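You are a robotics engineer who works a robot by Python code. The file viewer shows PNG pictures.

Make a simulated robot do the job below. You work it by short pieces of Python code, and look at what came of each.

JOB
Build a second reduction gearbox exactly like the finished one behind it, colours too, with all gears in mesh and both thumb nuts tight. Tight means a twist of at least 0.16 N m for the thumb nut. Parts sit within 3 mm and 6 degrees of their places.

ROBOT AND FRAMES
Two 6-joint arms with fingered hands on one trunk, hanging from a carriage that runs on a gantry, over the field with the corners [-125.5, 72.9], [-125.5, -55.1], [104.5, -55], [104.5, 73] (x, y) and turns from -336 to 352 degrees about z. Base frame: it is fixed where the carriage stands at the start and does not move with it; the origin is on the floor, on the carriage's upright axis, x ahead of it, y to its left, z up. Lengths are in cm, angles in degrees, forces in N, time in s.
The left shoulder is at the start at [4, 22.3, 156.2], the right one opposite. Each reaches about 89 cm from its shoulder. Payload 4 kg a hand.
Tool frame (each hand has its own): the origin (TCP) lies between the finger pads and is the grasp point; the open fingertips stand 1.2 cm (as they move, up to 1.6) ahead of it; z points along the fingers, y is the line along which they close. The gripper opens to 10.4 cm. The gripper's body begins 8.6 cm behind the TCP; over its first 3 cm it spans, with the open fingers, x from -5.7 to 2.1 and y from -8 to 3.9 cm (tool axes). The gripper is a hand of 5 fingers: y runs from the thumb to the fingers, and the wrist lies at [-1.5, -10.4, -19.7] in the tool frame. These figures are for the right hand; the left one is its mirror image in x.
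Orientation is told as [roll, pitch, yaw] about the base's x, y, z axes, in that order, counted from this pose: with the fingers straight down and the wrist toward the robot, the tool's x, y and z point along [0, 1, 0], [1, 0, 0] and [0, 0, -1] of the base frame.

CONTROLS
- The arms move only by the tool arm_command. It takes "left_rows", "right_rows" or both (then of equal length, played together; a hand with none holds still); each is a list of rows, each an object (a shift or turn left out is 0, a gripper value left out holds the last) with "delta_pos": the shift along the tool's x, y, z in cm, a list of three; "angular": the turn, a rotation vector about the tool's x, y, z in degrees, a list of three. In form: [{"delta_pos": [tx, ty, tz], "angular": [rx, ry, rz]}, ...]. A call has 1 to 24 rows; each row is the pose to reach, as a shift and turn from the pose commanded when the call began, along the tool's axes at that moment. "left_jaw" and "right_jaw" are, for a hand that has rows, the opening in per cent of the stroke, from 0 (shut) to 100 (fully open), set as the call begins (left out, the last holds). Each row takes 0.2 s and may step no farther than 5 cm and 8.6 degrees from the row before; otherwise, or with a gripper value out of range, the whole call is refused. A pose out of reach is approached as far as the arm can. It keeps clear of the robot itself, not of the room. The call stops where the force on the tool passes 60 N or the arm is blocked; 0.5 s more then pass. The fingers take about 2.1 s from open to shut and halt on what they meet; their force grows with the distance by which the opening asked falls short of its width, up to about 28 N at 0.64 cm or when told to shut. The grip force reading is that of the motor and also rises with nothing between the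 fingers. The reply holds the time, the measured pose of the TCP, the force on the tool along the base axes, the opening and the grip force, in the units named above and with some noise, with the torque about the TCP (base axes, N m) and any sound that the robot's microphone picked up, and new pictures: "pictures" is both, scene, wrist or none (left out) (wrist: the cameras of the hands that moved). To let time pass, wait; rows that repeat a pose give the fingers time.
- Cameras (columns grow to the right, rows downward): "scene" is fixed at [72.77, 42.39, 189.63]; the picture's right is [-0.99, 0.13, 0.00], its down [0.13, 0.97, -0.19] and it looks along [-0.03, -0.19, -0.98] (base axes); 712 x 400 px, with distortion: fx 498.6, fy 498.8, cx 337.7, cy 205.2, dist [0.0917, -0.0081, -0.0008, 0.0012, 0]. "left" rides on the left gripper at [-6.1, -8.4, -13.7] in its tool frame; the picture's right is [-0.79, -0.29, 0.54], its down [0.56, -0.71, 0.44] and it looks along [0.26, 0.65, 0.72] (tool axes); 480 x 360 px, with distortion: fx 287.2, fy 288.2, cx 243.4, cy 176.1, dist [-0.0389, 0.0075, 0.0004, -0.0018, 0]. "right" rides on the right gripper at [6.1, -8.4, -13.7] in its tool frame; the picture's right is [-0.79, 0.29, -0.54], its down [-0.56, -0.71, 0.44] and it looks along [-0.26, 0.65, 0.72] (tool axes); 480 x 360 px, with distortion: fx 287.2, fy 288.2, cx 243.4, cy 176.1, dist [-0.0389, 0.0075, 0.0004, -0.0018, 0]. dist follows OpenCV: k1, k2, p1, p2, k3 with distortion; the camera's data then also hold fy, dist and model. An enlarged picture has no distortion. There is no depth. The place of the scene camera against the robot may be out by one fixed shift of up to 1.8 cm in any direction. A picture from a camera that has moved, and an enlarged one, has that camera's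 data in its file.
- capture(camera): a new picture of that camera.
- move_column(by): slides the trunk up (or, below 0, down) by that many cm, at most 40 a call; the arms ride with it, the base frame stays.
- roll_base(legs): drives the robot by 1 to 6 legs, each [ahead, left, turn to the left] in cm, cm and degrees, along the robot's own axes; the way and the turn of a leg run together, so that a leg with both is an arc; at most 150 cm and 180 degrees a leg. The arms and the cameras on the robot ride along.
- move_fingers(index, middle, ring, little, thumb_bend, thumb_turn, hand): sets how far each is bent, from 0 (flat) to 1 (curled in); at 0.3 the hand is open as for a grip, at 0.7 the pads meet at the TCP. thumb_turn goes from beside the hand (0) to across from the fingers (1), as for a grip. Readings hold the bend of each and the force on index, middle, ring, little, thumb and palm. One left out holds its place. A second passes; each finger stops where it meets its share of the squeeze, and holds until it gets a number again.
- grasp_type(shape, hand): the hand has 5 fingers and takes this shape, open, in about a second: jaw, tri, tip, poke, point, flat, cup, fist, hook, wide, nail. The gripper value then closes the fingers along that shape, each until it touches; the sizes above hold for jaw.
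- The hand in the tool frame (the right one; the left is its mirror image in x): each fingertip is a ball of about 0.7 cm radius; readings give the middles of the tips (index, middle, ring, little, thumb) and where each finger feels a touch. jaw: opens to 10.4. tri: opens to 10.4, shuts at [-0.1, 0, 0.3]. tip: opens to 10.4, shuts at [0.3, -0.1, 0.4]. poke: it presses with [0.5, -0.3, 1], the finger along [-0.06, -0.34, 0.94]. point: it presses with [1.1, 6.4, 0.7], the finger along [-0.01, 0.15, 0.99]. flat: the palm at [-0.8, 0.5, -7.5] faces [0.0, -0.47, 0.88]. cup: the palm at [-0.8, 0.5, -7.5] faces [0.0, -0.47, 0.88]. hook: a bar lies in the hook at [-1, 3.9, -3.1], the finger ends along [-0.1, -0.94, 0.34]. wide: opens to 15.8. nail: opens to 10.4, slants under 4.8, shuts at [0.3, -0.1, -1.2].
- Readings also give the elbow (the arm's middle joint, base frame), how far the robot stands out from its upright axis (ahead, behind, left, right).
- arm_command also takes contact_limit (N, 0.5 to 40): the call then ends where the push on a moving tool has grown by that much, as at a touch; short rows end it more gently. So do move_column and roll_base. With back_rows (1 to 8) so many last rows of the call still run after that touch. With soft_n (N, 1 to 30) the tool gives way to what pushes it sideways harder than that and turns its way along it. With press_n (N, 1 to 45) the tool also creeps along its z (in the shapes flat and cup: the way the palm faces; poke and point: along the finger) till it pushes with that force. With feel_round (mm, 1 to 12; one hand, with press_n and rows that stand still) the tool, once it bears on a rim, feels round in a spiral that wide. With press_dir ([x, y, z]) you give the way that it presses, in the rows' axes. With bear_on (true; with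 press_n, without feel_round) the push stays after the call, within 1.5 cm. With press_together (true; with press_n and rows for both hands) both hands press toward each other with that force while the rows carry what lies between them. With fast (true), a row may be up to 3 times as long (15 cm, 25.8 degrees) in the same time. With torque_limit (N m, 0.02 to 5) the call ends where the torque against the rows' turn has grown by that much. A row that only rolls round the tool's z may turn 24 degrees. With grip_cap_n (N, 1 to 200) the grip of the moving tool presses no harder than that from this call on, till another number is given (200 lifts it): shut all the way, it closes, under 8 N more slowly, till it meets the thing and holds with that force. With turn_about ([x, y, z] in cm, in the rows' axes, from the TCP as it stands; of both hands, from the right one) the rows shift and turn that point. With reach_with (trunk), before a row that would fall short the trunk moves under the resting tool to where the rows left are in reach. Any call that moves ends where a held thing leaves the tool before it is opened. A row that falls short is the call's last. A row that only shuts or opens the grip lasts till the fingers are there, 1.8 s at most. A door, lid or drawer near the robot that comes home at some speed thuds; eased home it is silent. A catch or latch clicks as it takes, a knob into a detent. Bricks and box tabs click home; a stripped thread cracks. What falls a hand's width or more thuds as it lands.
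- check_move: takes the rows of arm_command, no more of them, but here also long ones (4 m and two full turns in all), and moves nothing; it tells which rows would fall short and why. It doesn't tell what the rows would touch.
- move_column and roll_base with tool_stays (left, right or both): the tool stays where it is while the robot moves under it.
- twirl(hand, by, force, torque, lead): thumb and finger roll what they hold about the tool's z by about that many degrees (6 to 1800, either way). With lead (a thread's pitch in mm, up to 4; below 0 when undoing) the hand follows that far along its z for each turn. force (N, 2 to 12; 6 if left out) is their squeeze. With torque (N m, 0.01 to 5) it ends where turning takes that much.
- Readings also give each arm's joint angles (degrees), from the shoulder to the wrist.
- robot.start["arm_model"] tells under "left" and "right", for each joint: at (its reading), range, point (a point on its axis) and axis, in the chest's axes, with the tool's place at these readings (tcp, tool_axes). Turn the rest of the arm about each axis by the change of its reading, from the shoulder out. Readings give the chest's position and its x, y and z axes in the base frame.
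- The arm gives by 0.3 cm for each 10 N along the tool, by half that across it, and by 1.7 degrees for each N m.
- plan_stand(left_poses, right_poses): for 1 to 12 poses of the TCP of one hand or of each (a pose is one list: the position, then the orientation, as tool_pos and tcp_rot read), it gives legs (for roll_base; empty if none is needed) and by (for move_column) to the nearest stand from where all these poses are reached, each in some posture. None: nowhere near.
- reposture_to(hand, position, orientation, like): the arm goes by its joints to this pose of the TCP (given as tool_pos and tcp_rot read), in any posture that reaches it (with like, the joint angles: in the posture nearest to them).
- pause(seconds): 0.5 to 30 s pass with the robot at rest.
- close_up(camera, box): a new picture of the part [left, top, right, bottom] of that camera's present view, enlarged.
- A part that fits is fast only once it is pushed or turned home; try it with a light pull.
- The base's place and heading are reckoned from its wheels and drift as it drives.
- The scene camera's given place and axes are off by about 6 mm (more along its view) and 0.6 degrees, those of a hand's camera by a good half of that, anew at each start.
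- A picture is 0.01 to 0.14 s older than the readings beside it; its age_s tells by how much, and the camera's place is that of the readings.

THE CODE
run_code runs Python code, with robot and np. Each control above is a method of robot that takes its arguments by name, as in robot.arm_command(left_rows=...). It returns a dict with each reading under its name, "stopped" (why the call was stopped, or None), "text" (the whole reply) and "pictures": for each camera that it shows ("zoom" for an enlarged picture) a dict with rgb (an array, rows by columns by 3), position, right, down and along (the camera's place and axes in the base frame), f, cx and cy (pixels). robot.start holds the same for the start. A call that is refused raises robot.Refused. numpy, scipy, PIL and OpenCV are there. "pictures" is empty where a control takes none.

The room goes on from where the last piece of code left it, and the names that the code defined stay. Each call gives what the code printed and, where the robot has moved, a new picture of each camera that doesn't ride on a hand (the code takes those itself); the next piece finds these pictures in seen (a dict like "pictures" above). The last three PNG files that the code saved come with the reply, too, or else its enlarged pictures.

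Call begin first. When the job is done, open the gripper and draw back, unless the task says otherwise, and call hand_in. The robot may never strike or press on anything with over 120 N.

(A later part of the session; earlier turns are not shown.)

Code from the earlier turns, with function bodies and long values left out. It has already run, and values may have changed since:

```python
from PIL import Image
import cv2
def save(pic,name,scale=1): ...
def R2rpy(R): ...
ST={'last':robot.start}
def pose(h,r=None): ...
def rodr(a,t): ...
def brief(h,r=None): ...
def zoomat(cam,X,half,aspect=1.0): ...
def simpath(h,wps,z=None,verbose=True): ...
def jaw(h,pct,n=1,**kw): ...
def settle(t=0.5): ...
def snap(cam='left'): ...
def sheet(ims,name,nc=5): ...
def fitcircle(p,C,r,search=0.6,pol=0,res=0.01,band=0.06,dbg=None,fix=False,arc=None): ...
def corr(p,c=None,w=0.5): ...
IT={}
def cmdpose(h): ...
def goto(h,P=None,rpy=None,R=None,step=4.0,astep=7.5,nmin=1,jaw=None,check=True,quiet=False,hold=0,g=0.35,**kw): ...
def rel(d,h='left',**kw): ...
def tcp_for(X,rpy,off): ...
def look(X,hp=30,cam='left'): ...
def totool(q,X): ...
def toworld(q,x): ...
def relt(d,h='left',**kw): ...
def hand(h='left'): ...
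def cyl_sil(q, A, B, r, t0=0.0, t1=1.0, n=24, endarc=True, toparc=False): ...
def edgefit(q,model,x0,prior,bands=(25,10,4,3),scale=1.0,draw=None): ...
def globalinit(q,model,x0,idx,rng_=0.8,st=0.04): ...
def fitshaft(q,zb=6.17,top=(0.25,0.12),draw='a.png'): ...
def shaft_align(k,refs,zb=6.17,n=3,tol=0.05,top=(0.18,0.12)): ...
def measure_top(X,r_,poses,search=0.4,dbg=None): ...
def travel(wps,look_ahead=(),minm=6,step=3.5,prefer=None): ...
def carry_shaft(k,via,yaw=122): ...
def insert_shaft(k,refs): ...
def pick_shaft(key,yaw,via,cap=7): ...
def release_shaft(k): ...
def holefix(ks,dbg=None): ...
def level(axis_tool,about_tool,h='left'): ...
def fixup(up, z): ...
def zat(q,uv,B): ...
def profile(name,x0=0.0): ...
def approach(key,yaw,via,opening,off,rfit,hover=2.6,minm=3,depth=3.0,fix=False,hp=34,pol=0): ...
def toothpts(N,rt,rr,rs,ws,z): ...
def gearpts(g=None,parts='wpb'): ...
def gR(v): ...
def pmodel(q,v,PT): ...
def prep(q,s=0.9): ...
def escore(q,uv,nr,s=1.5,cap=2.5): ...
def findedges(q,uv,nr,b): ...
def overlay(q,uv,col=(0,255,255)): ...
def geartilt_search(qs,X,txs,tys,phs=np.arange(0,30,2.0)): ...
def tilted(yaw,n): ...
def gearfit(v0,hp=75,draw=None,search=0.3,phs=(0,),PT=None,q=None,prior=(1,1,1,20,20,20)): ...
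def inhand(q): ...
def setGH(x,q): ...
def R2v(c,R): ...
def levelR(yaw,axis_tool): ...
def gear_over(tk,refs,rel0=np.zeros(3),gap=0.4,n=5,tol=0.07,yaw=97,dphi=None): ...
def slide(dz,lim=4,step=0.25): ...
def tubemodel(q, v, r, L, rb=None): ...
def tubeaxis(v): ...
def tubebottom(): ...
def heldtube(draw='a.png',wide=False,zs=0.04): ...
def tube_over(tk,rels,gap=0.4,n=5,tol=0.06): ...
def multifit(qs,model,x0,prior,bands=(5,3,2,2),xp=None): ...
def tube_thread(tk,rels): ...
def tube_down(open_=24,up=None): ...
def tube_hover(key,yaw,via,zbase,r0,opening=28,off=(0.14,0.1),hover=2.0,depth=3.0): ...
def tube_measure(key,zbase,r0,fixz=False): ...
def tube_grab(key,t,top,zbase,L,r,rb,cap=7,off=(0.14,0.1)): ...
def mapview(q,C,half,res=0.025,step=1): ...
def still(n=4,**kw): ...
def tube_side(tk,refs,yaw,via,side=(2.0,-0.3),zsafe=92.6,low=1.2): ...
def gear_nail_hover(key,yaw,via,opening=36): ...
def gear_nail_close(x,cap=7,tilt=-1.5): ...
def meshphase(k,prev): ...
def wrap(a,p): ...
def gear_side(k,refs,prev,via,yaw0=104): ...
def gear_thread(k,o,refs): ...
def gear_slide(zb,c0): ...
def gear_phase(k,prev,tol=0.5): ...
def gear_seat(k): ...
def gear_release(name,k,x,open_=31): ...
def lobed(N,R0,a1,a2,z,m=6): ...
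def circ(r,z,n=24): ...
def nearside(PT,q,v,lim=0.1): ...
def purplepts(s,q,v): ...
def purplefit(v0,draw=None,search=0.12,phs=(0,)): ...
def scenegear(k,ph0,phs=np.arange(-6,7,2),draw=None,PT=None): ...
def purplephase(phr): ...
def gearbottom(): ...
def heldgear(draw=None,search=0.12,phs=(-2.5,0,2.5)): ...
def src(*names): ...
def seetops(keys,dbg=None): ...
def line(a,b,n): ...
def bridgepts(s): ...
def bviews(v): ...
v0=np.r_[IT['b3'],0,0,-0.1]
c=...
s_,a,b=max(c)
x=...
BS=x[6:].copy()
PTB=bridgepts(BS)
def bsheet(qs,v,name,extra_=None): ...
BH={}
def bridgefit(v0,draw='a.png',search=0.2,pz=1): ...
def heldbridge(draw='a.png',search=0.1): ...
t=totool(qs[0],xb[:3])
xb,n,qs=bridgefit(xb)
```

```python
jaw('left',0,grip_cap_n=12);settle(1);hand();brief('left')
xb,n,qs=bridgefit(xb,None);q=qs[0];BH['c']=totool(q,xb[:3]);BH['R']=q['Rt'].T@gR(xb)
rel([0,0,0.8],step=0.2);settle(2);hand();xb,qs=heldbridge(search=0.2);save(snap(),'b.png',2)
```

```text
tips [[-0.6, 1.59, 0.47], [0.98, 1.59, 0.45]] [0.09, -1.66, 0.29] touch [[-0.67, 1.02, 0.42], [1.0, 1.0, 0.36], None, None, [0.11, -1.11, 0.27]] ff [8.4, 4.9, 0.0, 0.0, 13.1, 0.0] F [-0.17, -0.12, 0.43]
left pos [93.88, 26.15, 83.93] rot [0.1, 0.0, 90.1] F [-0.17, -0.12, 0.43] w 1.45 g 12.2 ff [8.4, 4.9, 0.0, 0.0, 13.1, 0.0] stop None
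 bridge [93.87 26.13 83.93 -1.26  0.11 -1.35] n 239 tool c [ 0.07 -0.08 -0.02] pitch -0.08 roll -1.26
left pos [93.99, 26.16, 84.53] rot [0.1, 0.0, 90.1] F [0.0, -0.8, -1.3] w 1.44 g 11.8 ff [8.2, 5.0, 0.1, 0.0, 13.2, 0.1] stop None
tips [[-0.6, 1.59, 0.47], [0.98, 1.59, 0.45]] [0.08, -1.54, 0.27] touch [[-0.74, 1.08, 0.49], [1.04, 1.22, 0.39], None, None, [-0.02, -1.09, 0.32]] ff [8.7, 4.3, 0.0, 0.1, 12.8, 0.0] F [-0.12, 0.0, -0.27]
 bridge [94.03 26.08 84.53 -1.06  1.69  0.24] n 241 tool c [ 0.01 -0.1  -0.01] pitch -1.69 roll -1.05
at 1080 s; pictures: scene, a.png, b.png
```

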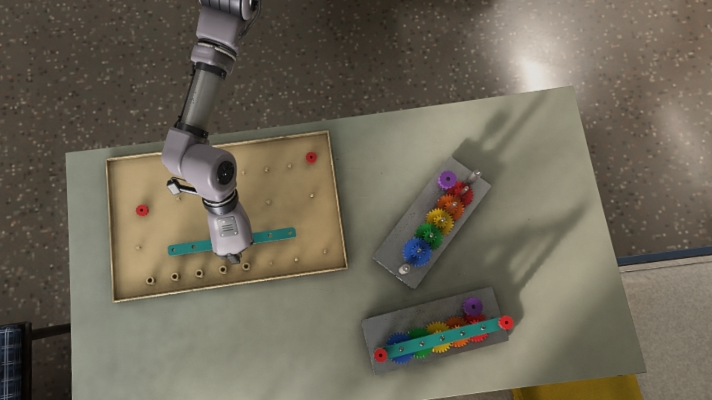

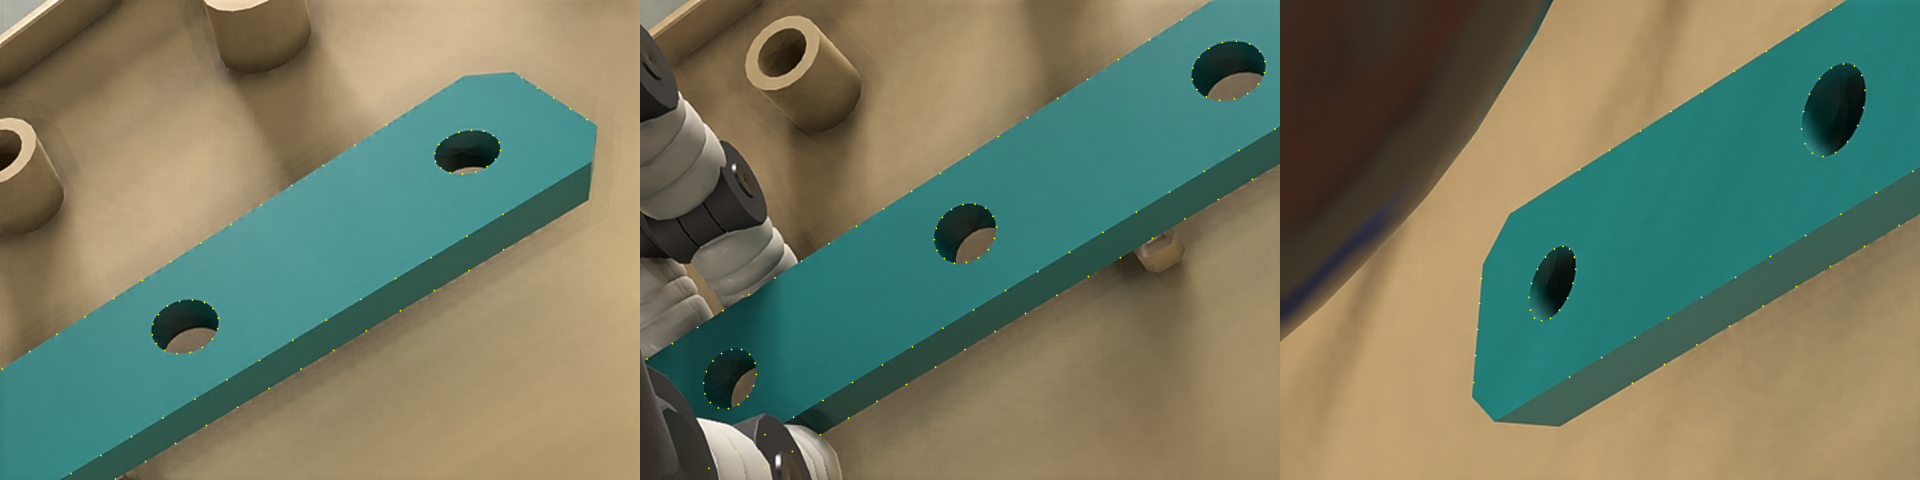

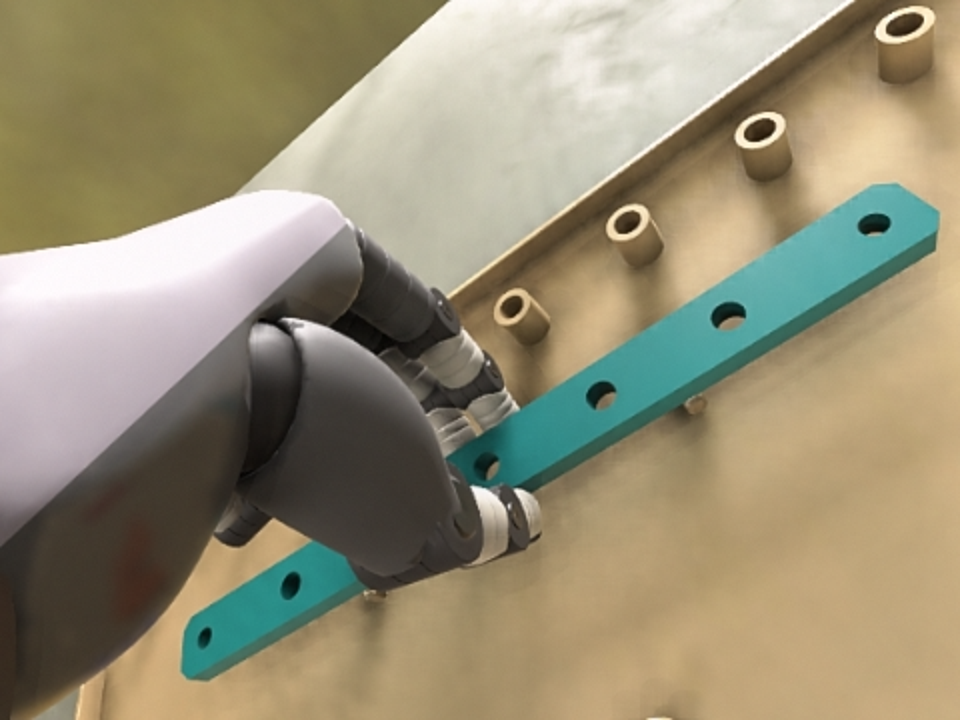

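```python
rel([0,0,2.5],step=0.5);settle(1);hand();xb,qs=heldbridge(search=0.1)
settle(4);hand();xb,qs=heldbridge()
```

```text
left pos [94.08, 25.93, 87.04] rot [0.1, 0.0, 90.1] F [0.9, -0.1, -0.4] w 1.31 g 11.6 ff [7.9, 3.8, 0.0, 0.0, 11.8, 0.1] stop None
tips [[-0.6, 1.59, 0.47], [0.98, 1.59, 0.45]] [-0.04, -1.68, 0.44] touch [[-0.77, 1.01, 0.43], [1.06, 1.07, 0.47], None, None, [0.07, -1.21, 0.38]] ff [8.0, 3.8, 0.1, 0.1, 11.9, 0.0] F [0.02, 0.07, -0.4]
 bridge [94.07 25.88 87.07 -0.59  1.43 -0.94] n 239 tool c [ 0.05 -0.12  0.02] pitch -1.42 roll -0.61
tips [[-0.68, 1.4, 0.48], [0.98, 1.59, 0.45]] [0.1, -1.66, 0.4] touch [[-0.7, 1.01, 0.39], [1.04, 1.13, 0.41], None, None, [-0.01, -1.19, 0.35]] ff [8.9, 3.4, 0.0, 0.0, 12.1, 0.1] F [-0.05, 0.06, -0.51]
 bridge [94.04 25.85 87.08  0.2   0.15 -1.85] n 238 tool c [ 0.07 -0.15  0.01] pitch -0.16 roll 0.20
at 1087 s; pictures: scene, a.png
```

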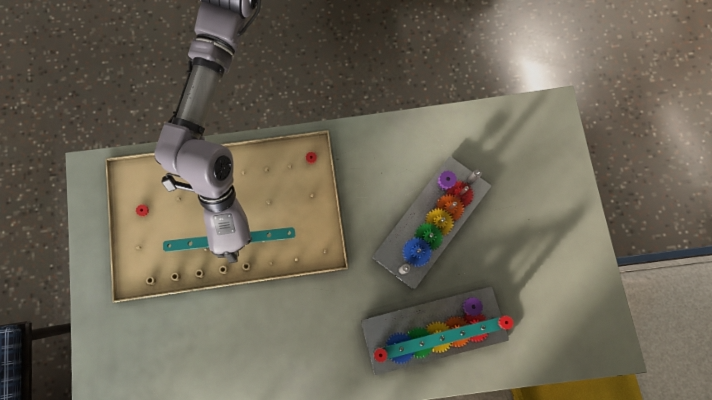

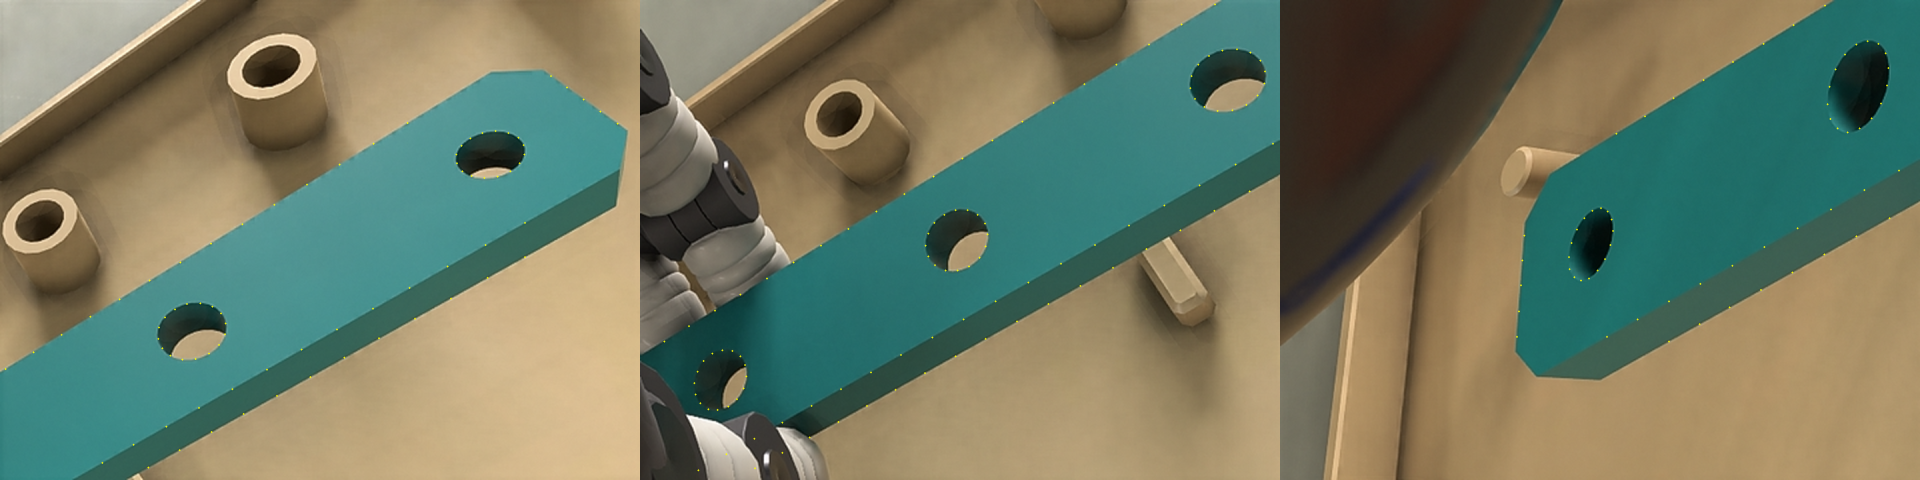

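```python
def bridge_cmd(c,yaw,pitch=0,roll=0):
    # tool pose that puts the bridge top centre at c, long axis at yaw, +x end raised by pitch
    Rb=rodr((0,0,1),np.radians(yaw))@rodr((0,1,0),np.radians(-pitch))@rodr((1,0,0),np.radians(roll))
    Rt=Rb@BH['R'].T;return np.array(c)-Rt@BH['c'],Rt
UY=np.degrees(np.arctan2(*(IT['stB']-IT['stA'])[1::-1]));print(UY,np.linalg.norm(IT['stB']-IT['stA']))
C=(IT['stA']+IT['stB'])/2
Pf,Rf=bridge_cmd(np.r_[C[:2],90.35],UY);print(Pf,R2rpy(Rf))
rel([0,0,95-pose('left')[0][2]],step=1.2)
Vn=np.array([-np.sin(np.radians(UY)),np.cos(np.radians(UY)),0])
wps=[([80,24,95],[0,0,100]),([66,25,95],[0,0,118]),(np.r_[(Pf+Vn*2.4)[:2],95],R2rpy(Rf))]
la=[(Pf+Vn*2.4+[0,0,2.5],R2rpy(Rf)),(Pf,R2rpy(Rf))]
for z in range(140,160,3): print(z,simpath('left',wps+la,z,False))
```

```text
44.083466184771716 24.60229499589705
[50.38 28.48 90.36] [ -0.09   0.18 136.04]
left pos [93.88, 26.07, 95.08] rot [0.1, 0.0, 90.1] F [-0.4, -0.3, 0.2] w 1.35 g 11.9 ff [8.9, 2.5, 0.0, 0.0, 11.5, 0.0] stop None
140 22.2719741130416
143 22.344377789698527
146 22.427199921848715
149 22.51497219258838
152 22.61700242706325
155 6.326930541870112
158 -100
at 1088 s; pictures: scene
```

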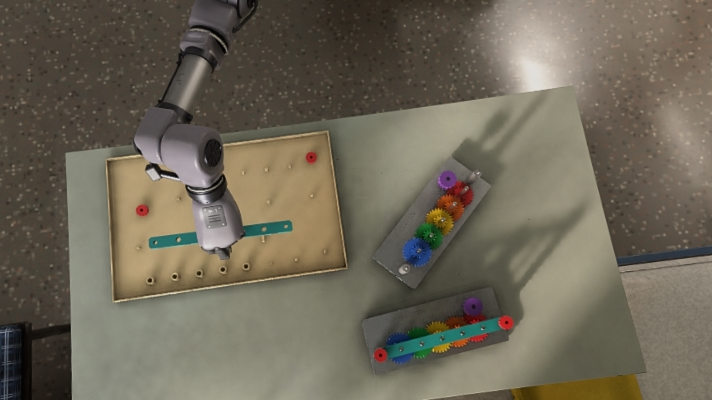

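```python
travel(wps,la,step=2);settle(1);hand();xb,qs=heldbridge(search=0.2)
P1,R1=bridge_cmd(np.r_[(C+Vn*2.2)[:2],93.0],UY);goto('left',P1,R=R1,step=1,astep=2);settle(1);hand();xb,qs=heldbridge()
dbg=[];o=seetops(['stA','t0','t1','t2','t3','t4','stB'],dbg);sheet(dbg,'c.png');save(snap(),'b.png',2)
```

```text
left pos [48.65, 30.1, 94.91] rot [0.0, 0.6, 135.9] F [0.9, -0.6, 0.1] w 1.35 g 12.0 ff [8.8, 2.7, 0.0, 0.0, 11.6, 0.1] stop None
tips [[-0.76, 1.43, 0.39], [0.98, 1.59, 0.45]] [0.02, -1.77, 0.29] touch [[-0.66, 1.06, 0.41], [0.93, 1.1, 0.37], None, None, [0.02, -1.15, 0.28]] ff [8.7, 3.4, 0.0, 0.1, 12.1, 0.0] F [0.15, -0.22, -0.57]
 bridge [48.73 29.96 94.86  0.11 -1.18 44.04] n 236 tool c [ 0.07 -0.14  0.01] pitch 0.92 roll -0.74
left pos [48.84, 30.13, 92.91] rot [0.8, -0.6, 136.2] F [-0.2, 0.6, -0.9] w 1.44 g 11.6 ff [8.6, 3.5, 0.0, 0.0, 12.1, 0.1] stop None
tips [[-0.76, 1.43, 0.39], [0.98, 1.59, 0.45]] [0.02, -1.77, 0.29] touch [[-0.77, 1.04, 0.44], [1.06, 1.15, 0.37], None, None, [0.01, -1.2, 0.27]] ff [8.6, 3.4, 0.0, 0.0, 12.1, 0.1] F [-0.07, -0.35, -0.69]
 bridge [48.93 30.01 92.88  0.3   0.13 44.29] n 236 tool c [ 0.07 -0.14  0.02] pitch 0.12 roll 0.30
 tops {'stA': [0.06, 0.02], 't1': [0.05, 0.07], 't2': [0.05, 0.09], 't3': [0.02, 0.02], 't4': [0.1, -0.03]}
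at 1098 s; pictures: scene, a.png, c.png, b.png
```

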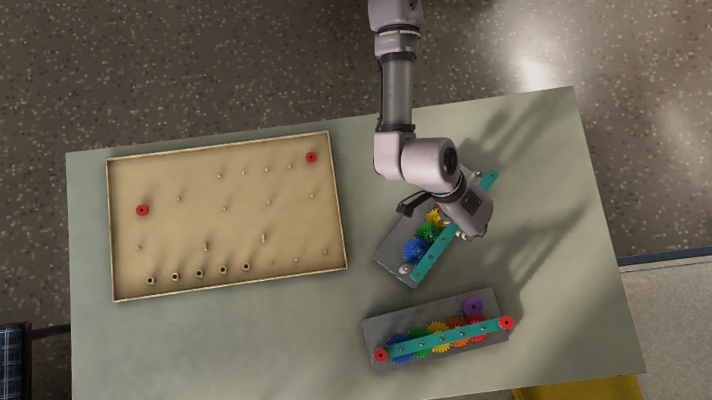

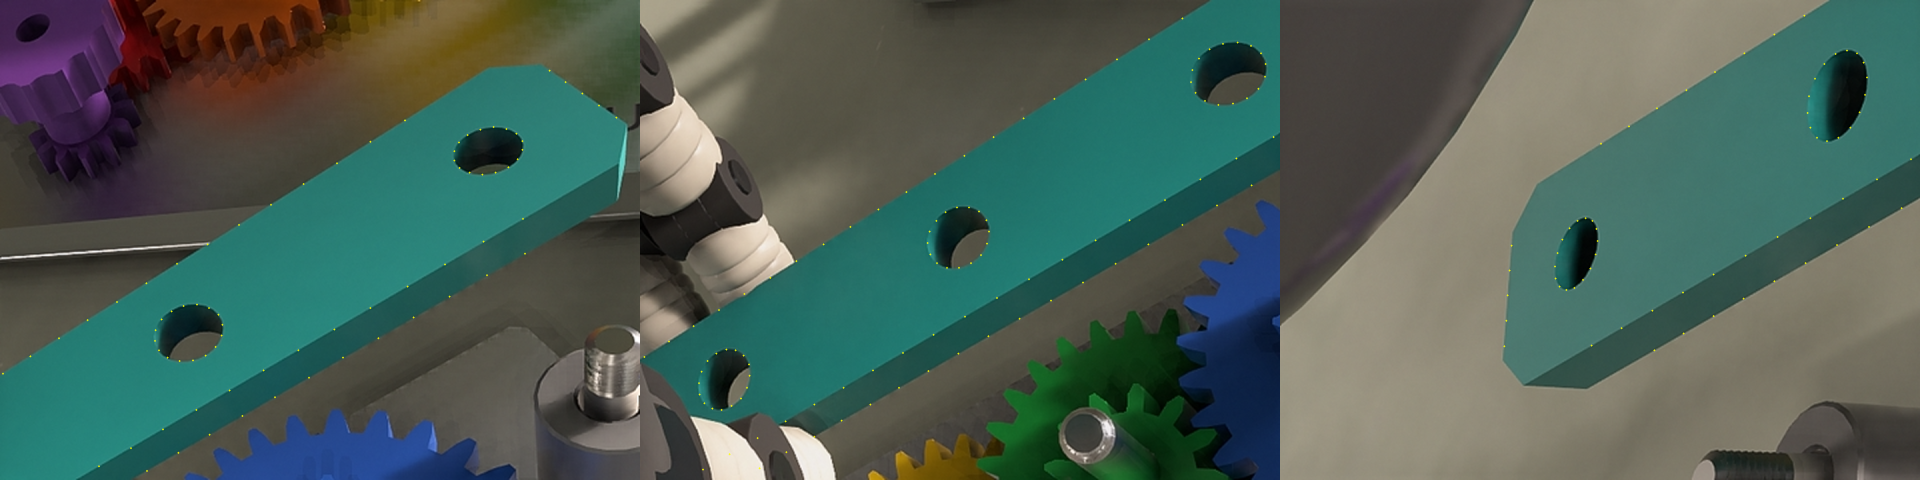

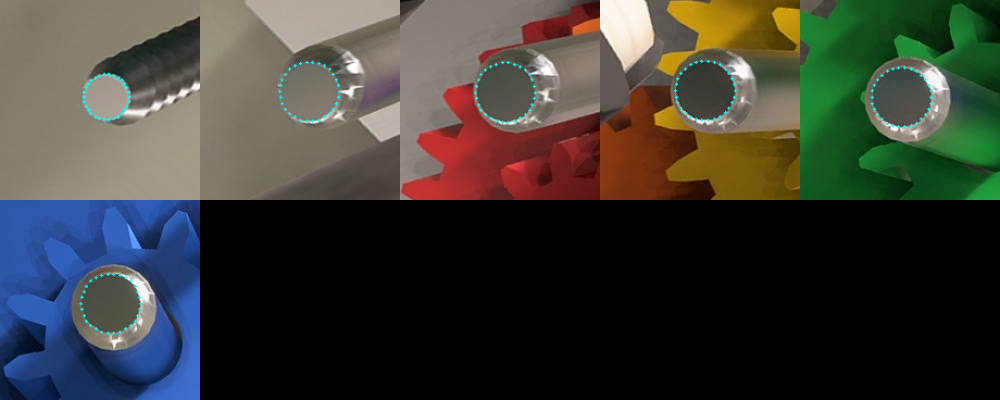

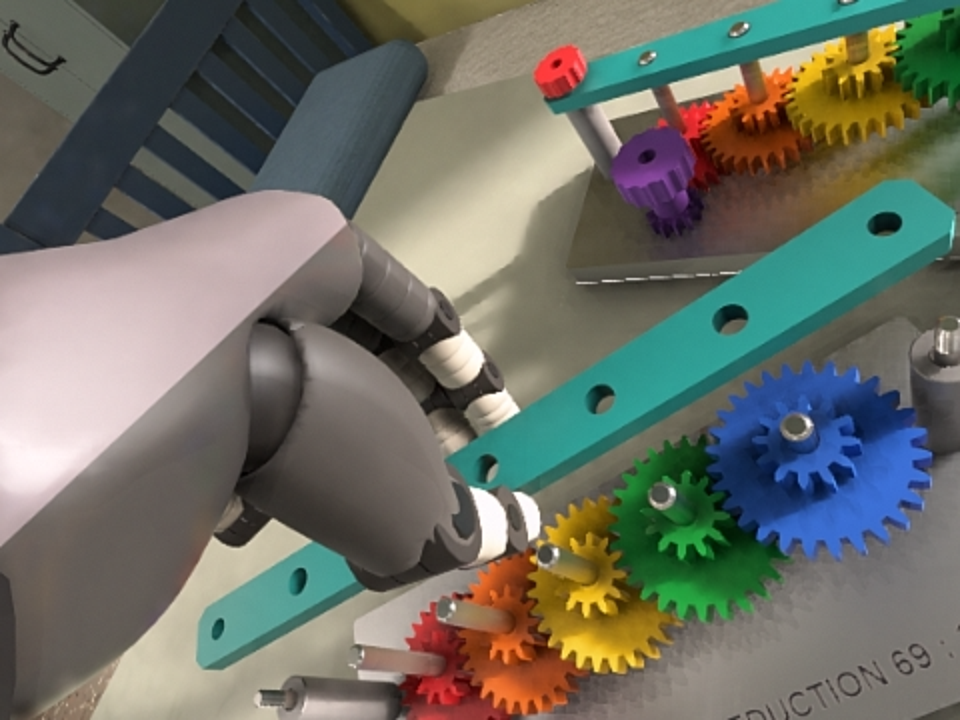

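```python
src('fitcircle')
def scenecirc(X,r,dbg=None,search=0.4,pol=0):
    X=np.array(X,float);Xs=X+[-0.9,0.25,0];z=zoomat('scene',Xs,3.4);W,rr,inl=fitcircle(z,Xs,r,search=search,fix=True,dbg=dbg,pol=pol);return W,inl
dbg=[];SS={}
for k in ('stA','stB','t3','t4'):
    SS[k],inl=scenecirc(IT[k],0.19 if k[0]=='s' else 0.273,dbg);print(k,SS[k],inl,SS[k]-IT[k])
def bholes(x): return x[:3]-gR(x)[:,0]*BS[0],x[:3]+gR(x)[:,0]*BS[0]
for H in bholes(xb):
    W,inl=scenecirc(H,0.36,dbg);print(H,W,inl,W-H)
sheet(dbg,'c.png')
```

```text
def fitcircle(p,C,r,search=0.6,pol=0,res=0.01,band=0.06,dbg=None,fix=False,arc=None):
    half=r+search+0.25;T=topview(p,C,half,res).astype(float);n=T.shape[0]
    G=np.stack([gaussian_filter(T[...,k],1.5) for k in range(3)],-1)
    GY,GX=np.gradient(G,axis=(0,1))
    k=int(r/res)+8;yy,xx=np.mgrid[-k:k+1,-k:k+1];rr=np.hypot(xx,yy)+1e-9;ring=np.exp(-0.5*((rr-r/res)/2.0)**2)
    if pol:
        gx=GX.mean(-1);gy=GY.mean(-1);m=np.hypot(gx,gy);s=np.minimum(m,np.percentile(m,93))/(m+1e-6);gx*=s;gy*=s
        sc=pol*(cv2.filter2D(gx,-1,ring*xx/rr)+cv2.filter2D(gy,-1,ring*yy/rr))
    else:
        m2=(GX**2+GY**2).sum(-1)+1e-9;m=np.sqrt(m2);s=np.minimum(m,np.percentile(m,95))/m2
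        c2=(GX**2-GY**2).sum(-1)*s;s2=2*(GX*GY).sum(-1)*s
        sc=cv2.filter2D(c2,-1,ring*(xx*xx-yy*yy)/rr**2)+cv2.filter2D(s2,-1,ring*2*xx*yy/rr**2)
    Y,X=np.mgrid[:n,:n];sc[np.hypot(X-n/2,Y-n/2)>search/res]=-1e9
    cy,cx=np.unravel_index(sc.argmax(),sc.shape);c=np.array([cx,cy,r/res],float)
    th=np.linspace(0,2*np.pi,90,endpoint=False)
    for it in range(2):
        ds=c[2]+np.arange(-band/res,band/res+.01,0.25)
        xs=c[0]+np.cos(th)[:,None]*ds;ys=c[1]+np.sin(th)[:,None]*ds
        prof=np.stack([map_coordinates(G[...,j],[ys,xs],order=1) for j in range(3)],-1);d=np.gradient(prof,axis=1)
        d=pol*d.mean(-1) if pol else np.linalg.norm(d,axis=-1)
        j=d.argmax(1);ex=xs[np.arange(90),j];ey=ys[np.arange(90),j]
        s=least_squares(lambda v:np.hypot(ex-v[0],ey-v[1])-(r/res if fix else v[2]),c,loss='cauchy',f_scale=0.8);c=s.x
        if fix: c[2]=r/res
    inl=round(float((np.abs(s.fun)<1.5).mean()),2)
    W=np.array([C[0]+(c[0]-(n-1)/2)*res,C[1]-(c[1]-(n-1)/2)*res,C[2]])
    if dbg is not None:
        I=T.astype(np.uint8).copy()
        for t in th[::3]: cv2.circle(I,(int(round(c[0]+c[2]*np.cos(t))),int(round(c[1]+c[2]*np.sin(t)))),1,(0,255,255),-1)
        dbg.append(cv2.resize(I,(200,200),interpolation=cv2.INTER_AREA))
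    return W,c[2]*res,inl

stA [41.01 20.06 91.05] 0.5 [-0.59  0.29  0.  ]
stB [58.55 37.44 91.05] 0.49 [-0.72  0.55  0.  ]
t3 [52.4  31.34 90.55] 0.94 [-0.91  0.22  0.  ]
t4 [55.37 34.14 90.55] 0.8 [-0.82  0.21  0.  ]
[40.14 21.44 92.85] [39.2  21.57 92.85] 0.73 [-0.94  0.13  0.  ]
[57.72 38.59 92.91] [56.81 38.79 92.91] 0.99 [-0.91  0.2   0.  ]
at 1098 s; pictures: c.png
```

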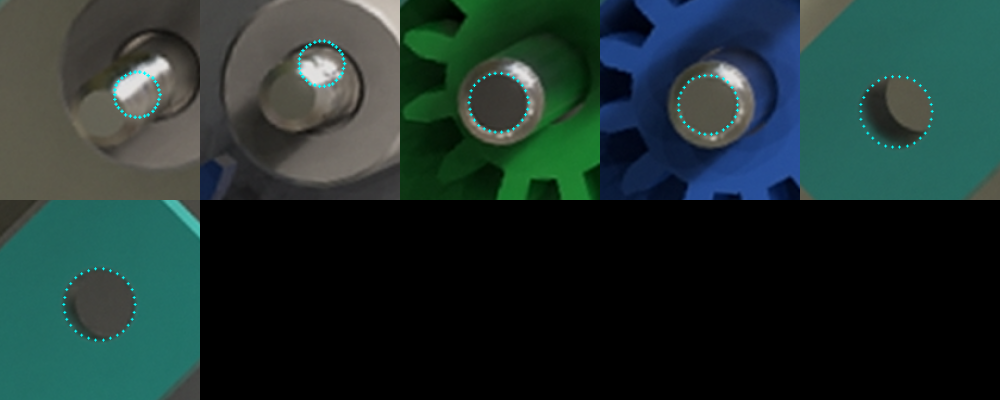

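```python
dbg=[]
for k,g in (('stA',[40.675,19.91]),('stB',[58.31,37.11])):
    Xs=np.r_[g,91.05];z=zoomat('scene',Xs,3.4);W,rr,inl=fitcircle(z,Xs,0.19,search=0.08,fix=True,dbg=dbg,band=0.04);SS[k]=W;print(k,W,inl)
def bridge_err(draw='a.png',dbg=None):
    settle();x,qs=heldbridge(draw);E=[]
    for H,k in zip(bholes(x),('stA','stB')):
        W,inl=scenecirc(H+[0,-0.08,0],0.36,dbg,search=0.3);E.append(SS[k][:2]-W[:2]);
        if inl<0.5: print('  weak',k,inl)
    E=np.array(E);Ux=np.array([np.cos(np.radians(UY)),np.sin(np.radians(UY))])
    zA,zB=[h[2]-BS[4] for h in bholes(x)]
    print('  err A (u,v) %.2f %.2f  B %.2f %.2f  bottom zA %.2f zB %.2f'%(E[0]@Ux,E[0]@Vn[:2],E[1]@Ux,E[1]@Vn[:2],zA,zB));return E,x,zA,zB
def bridge_move(E,x,zbot,pitch=0,roll=True,**kw):
    e=E.mean(0);dy=np.degrees(((E[1]-E[0])@Vn[:2])/(2*BS[0]));Rb=gR(x)
    pt=np.degrees(Rb[2,0]);ro=np.degrees(Rb[2,1])
    dR=rodr((0,0,1),np.radians(dy))@rodr(-Vn,np.radians(pitch-pt if abs(pitch-pt)>0.25 else 0))@rodr(Rb[:,0],np.radians(-ro if roll and abs(ro)>0.8 else 0))
    pc,Rc=cmdpose('left');Rn=dR@Rc;d=np.r_[e,zbot-(x[2]-BS[4])]
    kw.setdefault('step',0.8)
    return goto('left',pc+Rc@BH['c']+d-Rn@BH['c'],R=Rn,astep=1.5,g=0,quiet=True,check=False,**kw)
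E,x,zA,zB=bridge_err();bridge_move(E,x,92.0)
for i in range(6):
    d2=[];E,x,zA,zB=bridge_err(dbg=d2)
    if np.abs(np.linalg.norm(E,axis=1)).max()<0.07 and max(abs(zA-91.45),abs(zB-91.45))<0.2: break
    if i<5: bridge_move(E,x,91.45)
sheet(dbg+d2,'c.png');save(snap(),'b.png',2)
```

```text
stA [40.72 19.91 91.05] 0.97
stB [58.28 37.07 91.05] 0.38
 bridge [48.93 30.01 92.88  0.3   0.12 44.29] n 236 tool c [ 0.07 -0.14  0.02] pitch 0.12 roll 0.30
  err A (u,v) -0.07 -2.25  B -0.13 -2.27  bottom zA 92.07 zB 92.12
 bridge [50.41 28.22 92.65  0.29  0.09 44.28] n 235 tool c [ 0.08 -0.14  0.01] pitch 0.14 roll 0.27
  err A (u,v) 0.08 0.11  B -0.02 0.11  bottom zA 91.83 zB 91.89
 bridge [50.48 28.34 92.34  0.29  0.08 44.23] n 235 tool c [ 0.08 -0.14  0.01] pitch 0.15 roll 0.26
  err A (u,v) -0.05 0.04  B -0.12 0.04  bottom zA 91.52 zB 91.58
 bridge [50.4  28.38 92.31  0.24  0.04 44.26] n 236 tool c [ 0.08 -0.14  0.01] pitch 0.14 roll 0.20
  err A (u,v) 0.02 -0.03  B -0.06 -0.04  bottom zA 91.49 zB 91.55
 bridge [50.26 28.37 92.13  0.3   0.08 44.22] n 235 tool c [ 0.08 -0.14  0.01] pitch 0.16 roll 0.27
  err A (u,v) 0.04 -0.03  B -0.05 -0.03  bottom zA 91.31 zB 91.38
at 1103 s; pictures: scene, a.png, c.png, b.png
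```

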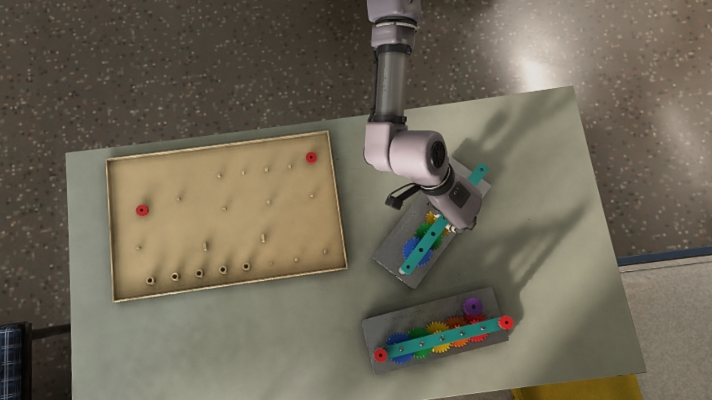

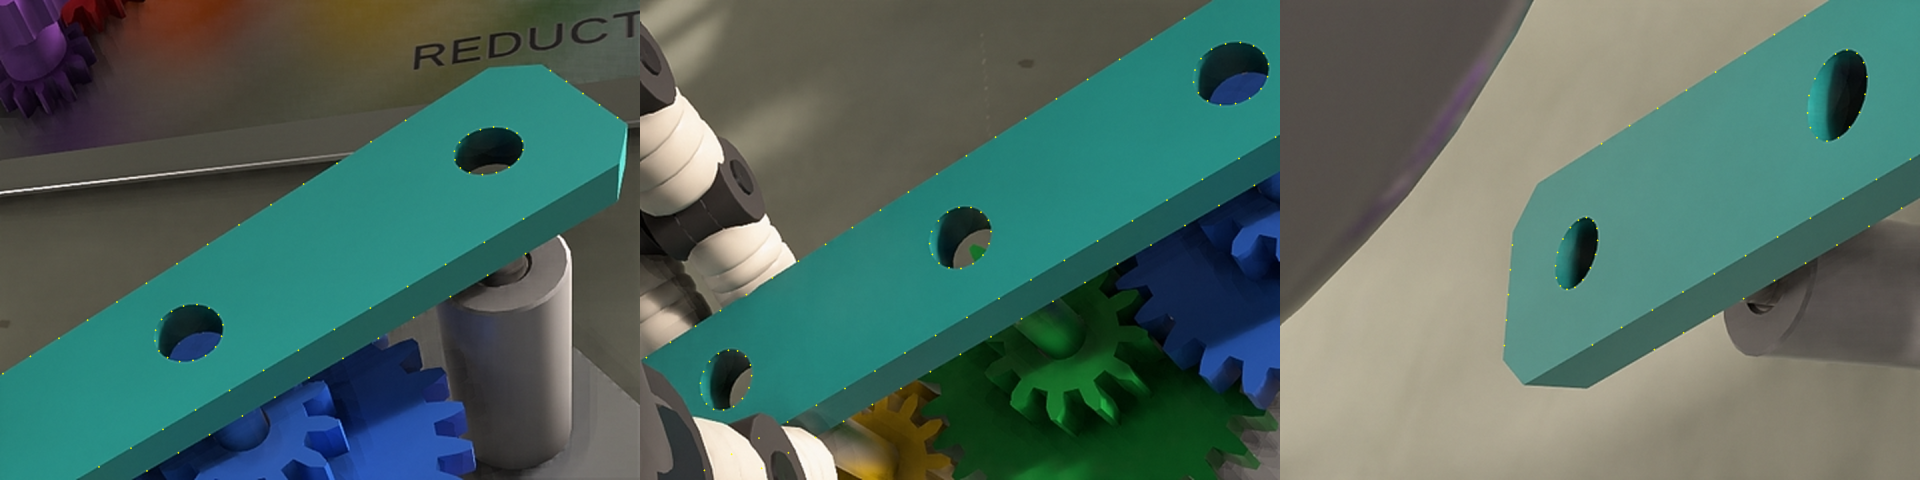

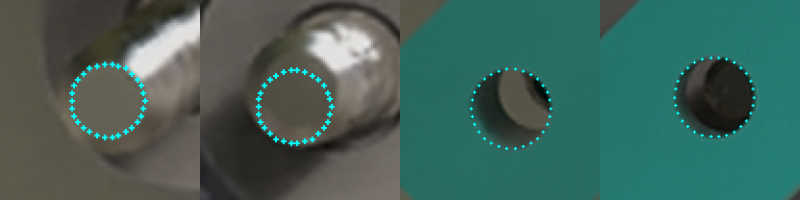

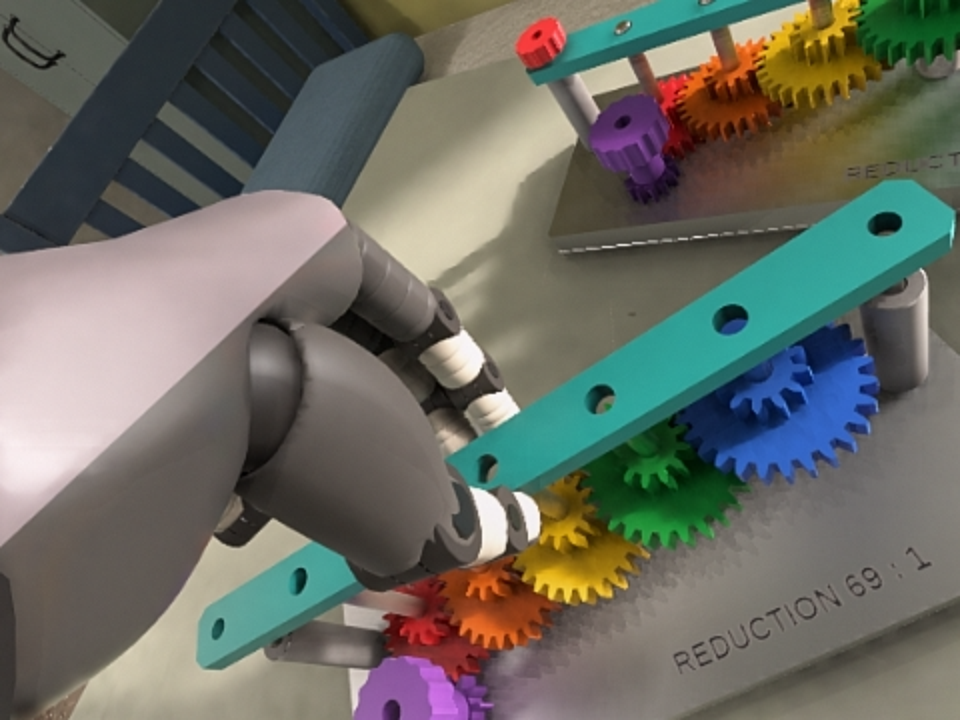

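```python
for zt in (91.05,90.75,90.4):
    r=bridge_move(E,x,zt,pitch=np.degrees(gR(x)[2,0]),roll=False,step=0.08,contact_limit=2.6)
    d2=[];E,x,zA,zB=bridge_err(dbg=d2);hand();print(r['stopped'])
    if abs(zA-zB)>0.35 or r['stopped']: break
sheet(d2,'c.png')
```

```text
bridge [50.37 28.2  91.9   0.31  0.05 44.28] n 236 tool c [ 0.08 -0.14  0.01] pitch 0.18 roll 0.26
  err A (u,v) 0.12 0.04  B 0.02 0.04  bottom zA 91.07 zB 91.15
tips [[-0.76, 1.43, 0.39], [0.98, 1.59, 0.45]] [0.02, -1.77, 0.29] touch [[-0.67, 0.95, 0.39], [1.07, 1.1, 0.32], None, None, [-0.02, -1.18, 0.31]] ff [8.6, 3.5, 0.1, 0.0, 12.1, 0.0] F [0.57, 0.33, -0.41]
None
 bridge [50.33 28.49 91.54  0.31  0.03 44.31] n 233 tool c [ 0.08 -0.14  0.01] pitch 0.20 roll 0.25
  err A (u,v) 0.04 -0.09  B -0.06 -0.13  bottom zA 90.71 zB 90.79
tips [[-0.76, 1.43, 0.39], [0.98, 1.59, 0.45]] [0.02, -1.77, 0.29] touch [[-0.66, 1.02, 0.43], [1.03, 1.12, 0.44], None, None, [0.02, -1.19, 0.3]] ff [8.5, 3.4, 0.1, 0.1, 12.1, 0.0] F [0.12, -0.07, -0.49]
None
 bridge [50.45 28.28 91.22  0.19 -0.12 44.33] n 233 tool c [ 0.07 -0.13  0.01] pitch 0.21 roll 0.05
  err A (u,v) 0.01 0.10  B -0.08 0.06  bottom zA 90.39 zB 90.48
tips [[-0.77, 1.51, 0.44], [0.98, 1.59, 0.45]] [0.02, -1.77, 0.29] touch [[-0.69, 1.03, 0.43], [1.04, 1.03, 0.38], None, None, [-0.02, -1.28, 0.26]] ff [9.1, 3.7, 0.1, 0.0, 12.0, 0.0] F [-0.14, 0.64, -0.16]
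None
at 1108 s; pictures: scene, a.png, c.png
```

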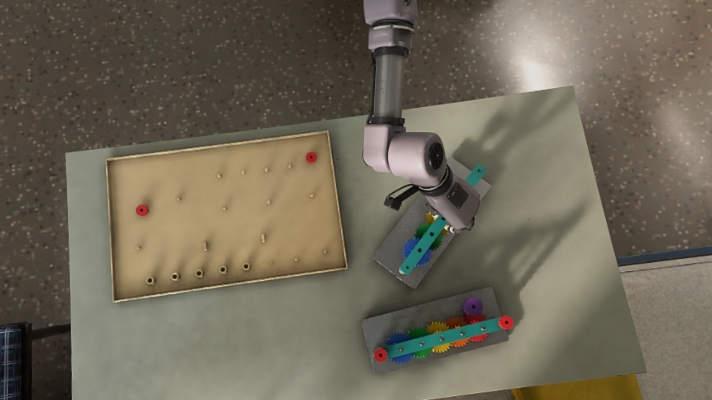

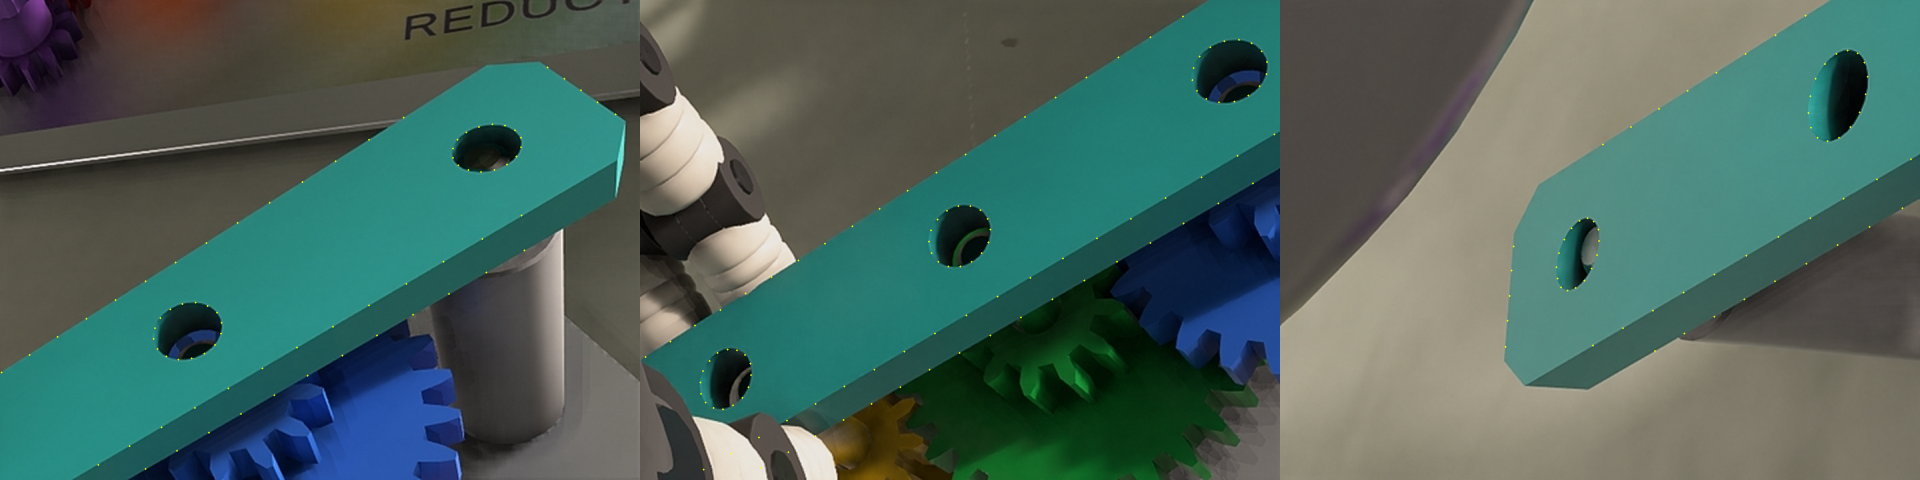

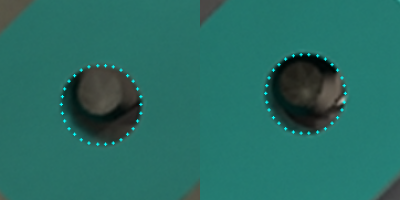

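```python
for zt in (90.1,89.75,89.35):
    r=bridge_move(E*0.4,x,zt,pitch=np.degrees(gR(x)[2,0]),roll=False,step=0.08,contact_limit=2.8)
    d2=[];E,x,zA,zB=bridge_err(dbg=d2);hand();print(r['stopped'])
    if abs(zA-zB)>0.35 or (r['stopped'] and np.linalg.norm(ST['last']['left_mean force'])>1.2): break
sheet(d2,'c.png');save(snap(),'b.png',2)
```

```text
bridge [50.32 28.29 90.92  0.06 -0.14 44.39] n 228 tool c [ 0.07 -0.13  0.01] pitch 0.14 roll -0.05
  err A (u,v) 0.08 0.05  B -0.00 0.00  bottom zA 90.11 zB 90.17
tips [[-0.77, 1.51, 0.44], [0.98, 1.59, 0.45]] [0.02, -1.77, 0.29] touch [[-0.7, 0.97, 0.42], [1.08, 1.1, 0.34], None, None, [0.01, -1.16, 0.24]] ff [8.8, 3.4, 0.0, 0.1, 12.2, 0.1] F [0.02, 0.62, -0.56]
None
 bridge [50.42 28.27 90.48  0.67 -0.82 44.33] n 221 tool c [ 0.08 -0.13  0.01] pitch 1.05 roll -0.10
  weak stA 0.46
  err A (u,v) 0.12 0.03  B -0.03 -0.01  bottom zA 89.47 zB 89.92
tips [[-0.77, 1.51, 0.44], [0.98, 1.59, 0.45]] [0.02, -1.77, 0.29] touch [[-0.65, 1.02, 0.44], [1.0, 1.01, 0.41], None, None, [-0.02, -1.21, 0.25]] ff [8.9, 3.5, 0.0, 0.0, 12.3, 0.0] F [-0.16, 0.16, -0.18]
None
at 1112 s; pictures: scene, a.png, c.png, b.png
```

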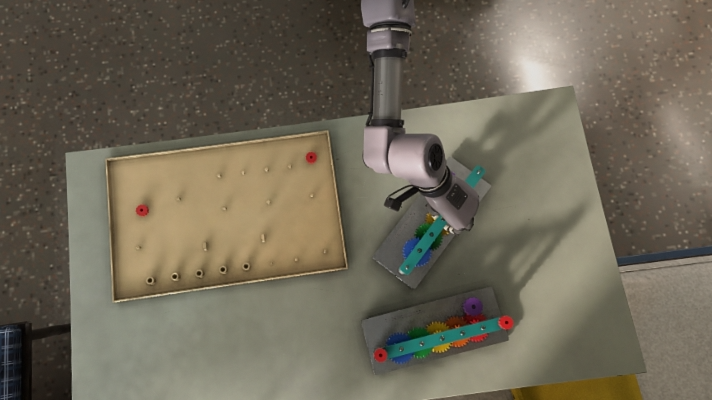

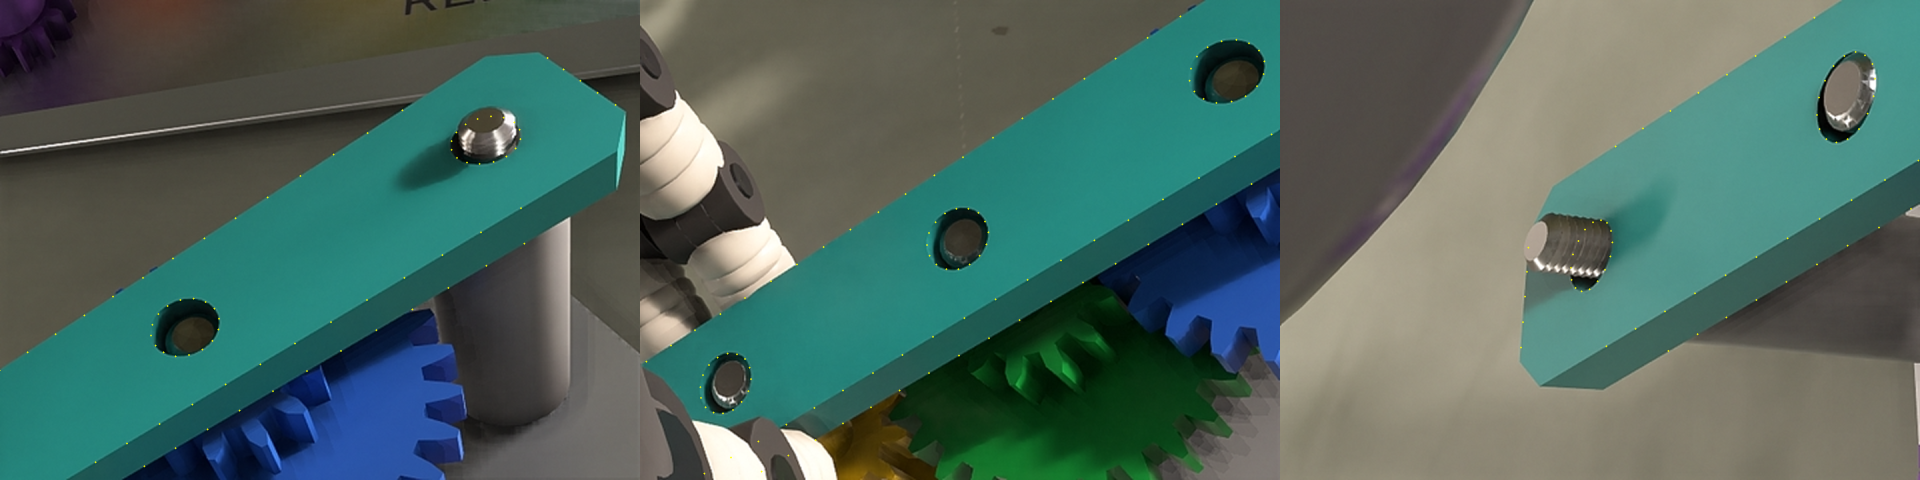

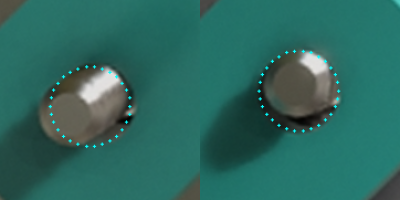

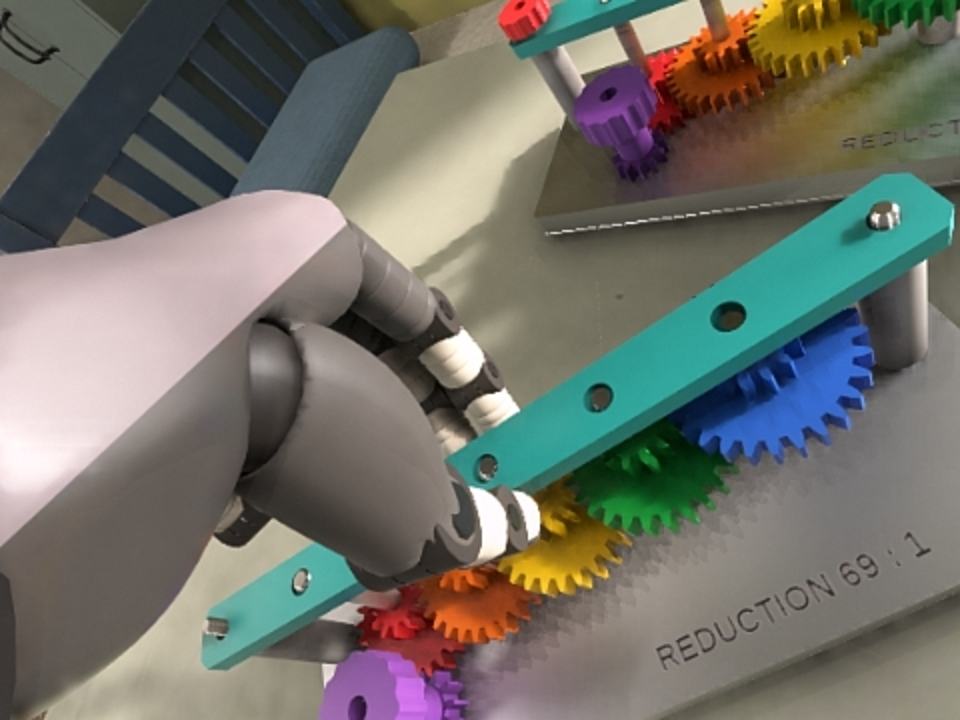

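```python
r=rel([0.02,0.02,-0.35],step=0.06,contact_limit=3.5);settle();hand();x,qs=heldbridge();print([h[2]-BS[4] for h in bholes(x)])
```

```text
left pos [50.44, 28.62, 90.27] rot [0.8, -0.6, 136.2] F [-0.5, -0.9, -0.2] w 1.45 g 12.2 ff [8.7, 3.4, 0.1, 0.1, 12.6, 0.0] stop None
tips [[-0.69, 1.42, 0.36], [0.98, 1.59, 0.45]] [0.02, -1.77, 0.29] touch [[-0.75, 0.96, 0.44], [1.08, 1.07, 0.47], None, None, [-0.04, -1.23, 0.25]] ff [8.6, 3.3, 0.0, 0.0, 12.6, 0.0] F [0.32, -0.08, 0.42]
 bridge [50.4  28.47 90.25 -0.01 -0.09 44.4 ] n 196 tool c [ 0.07 -0.14 -0.  ] pitch 0.06 roll -0.08
[np.float64(89.45273453829337), np.float64(89.47730812089638)]
at 1114 s; pictures: scene, a.png
```

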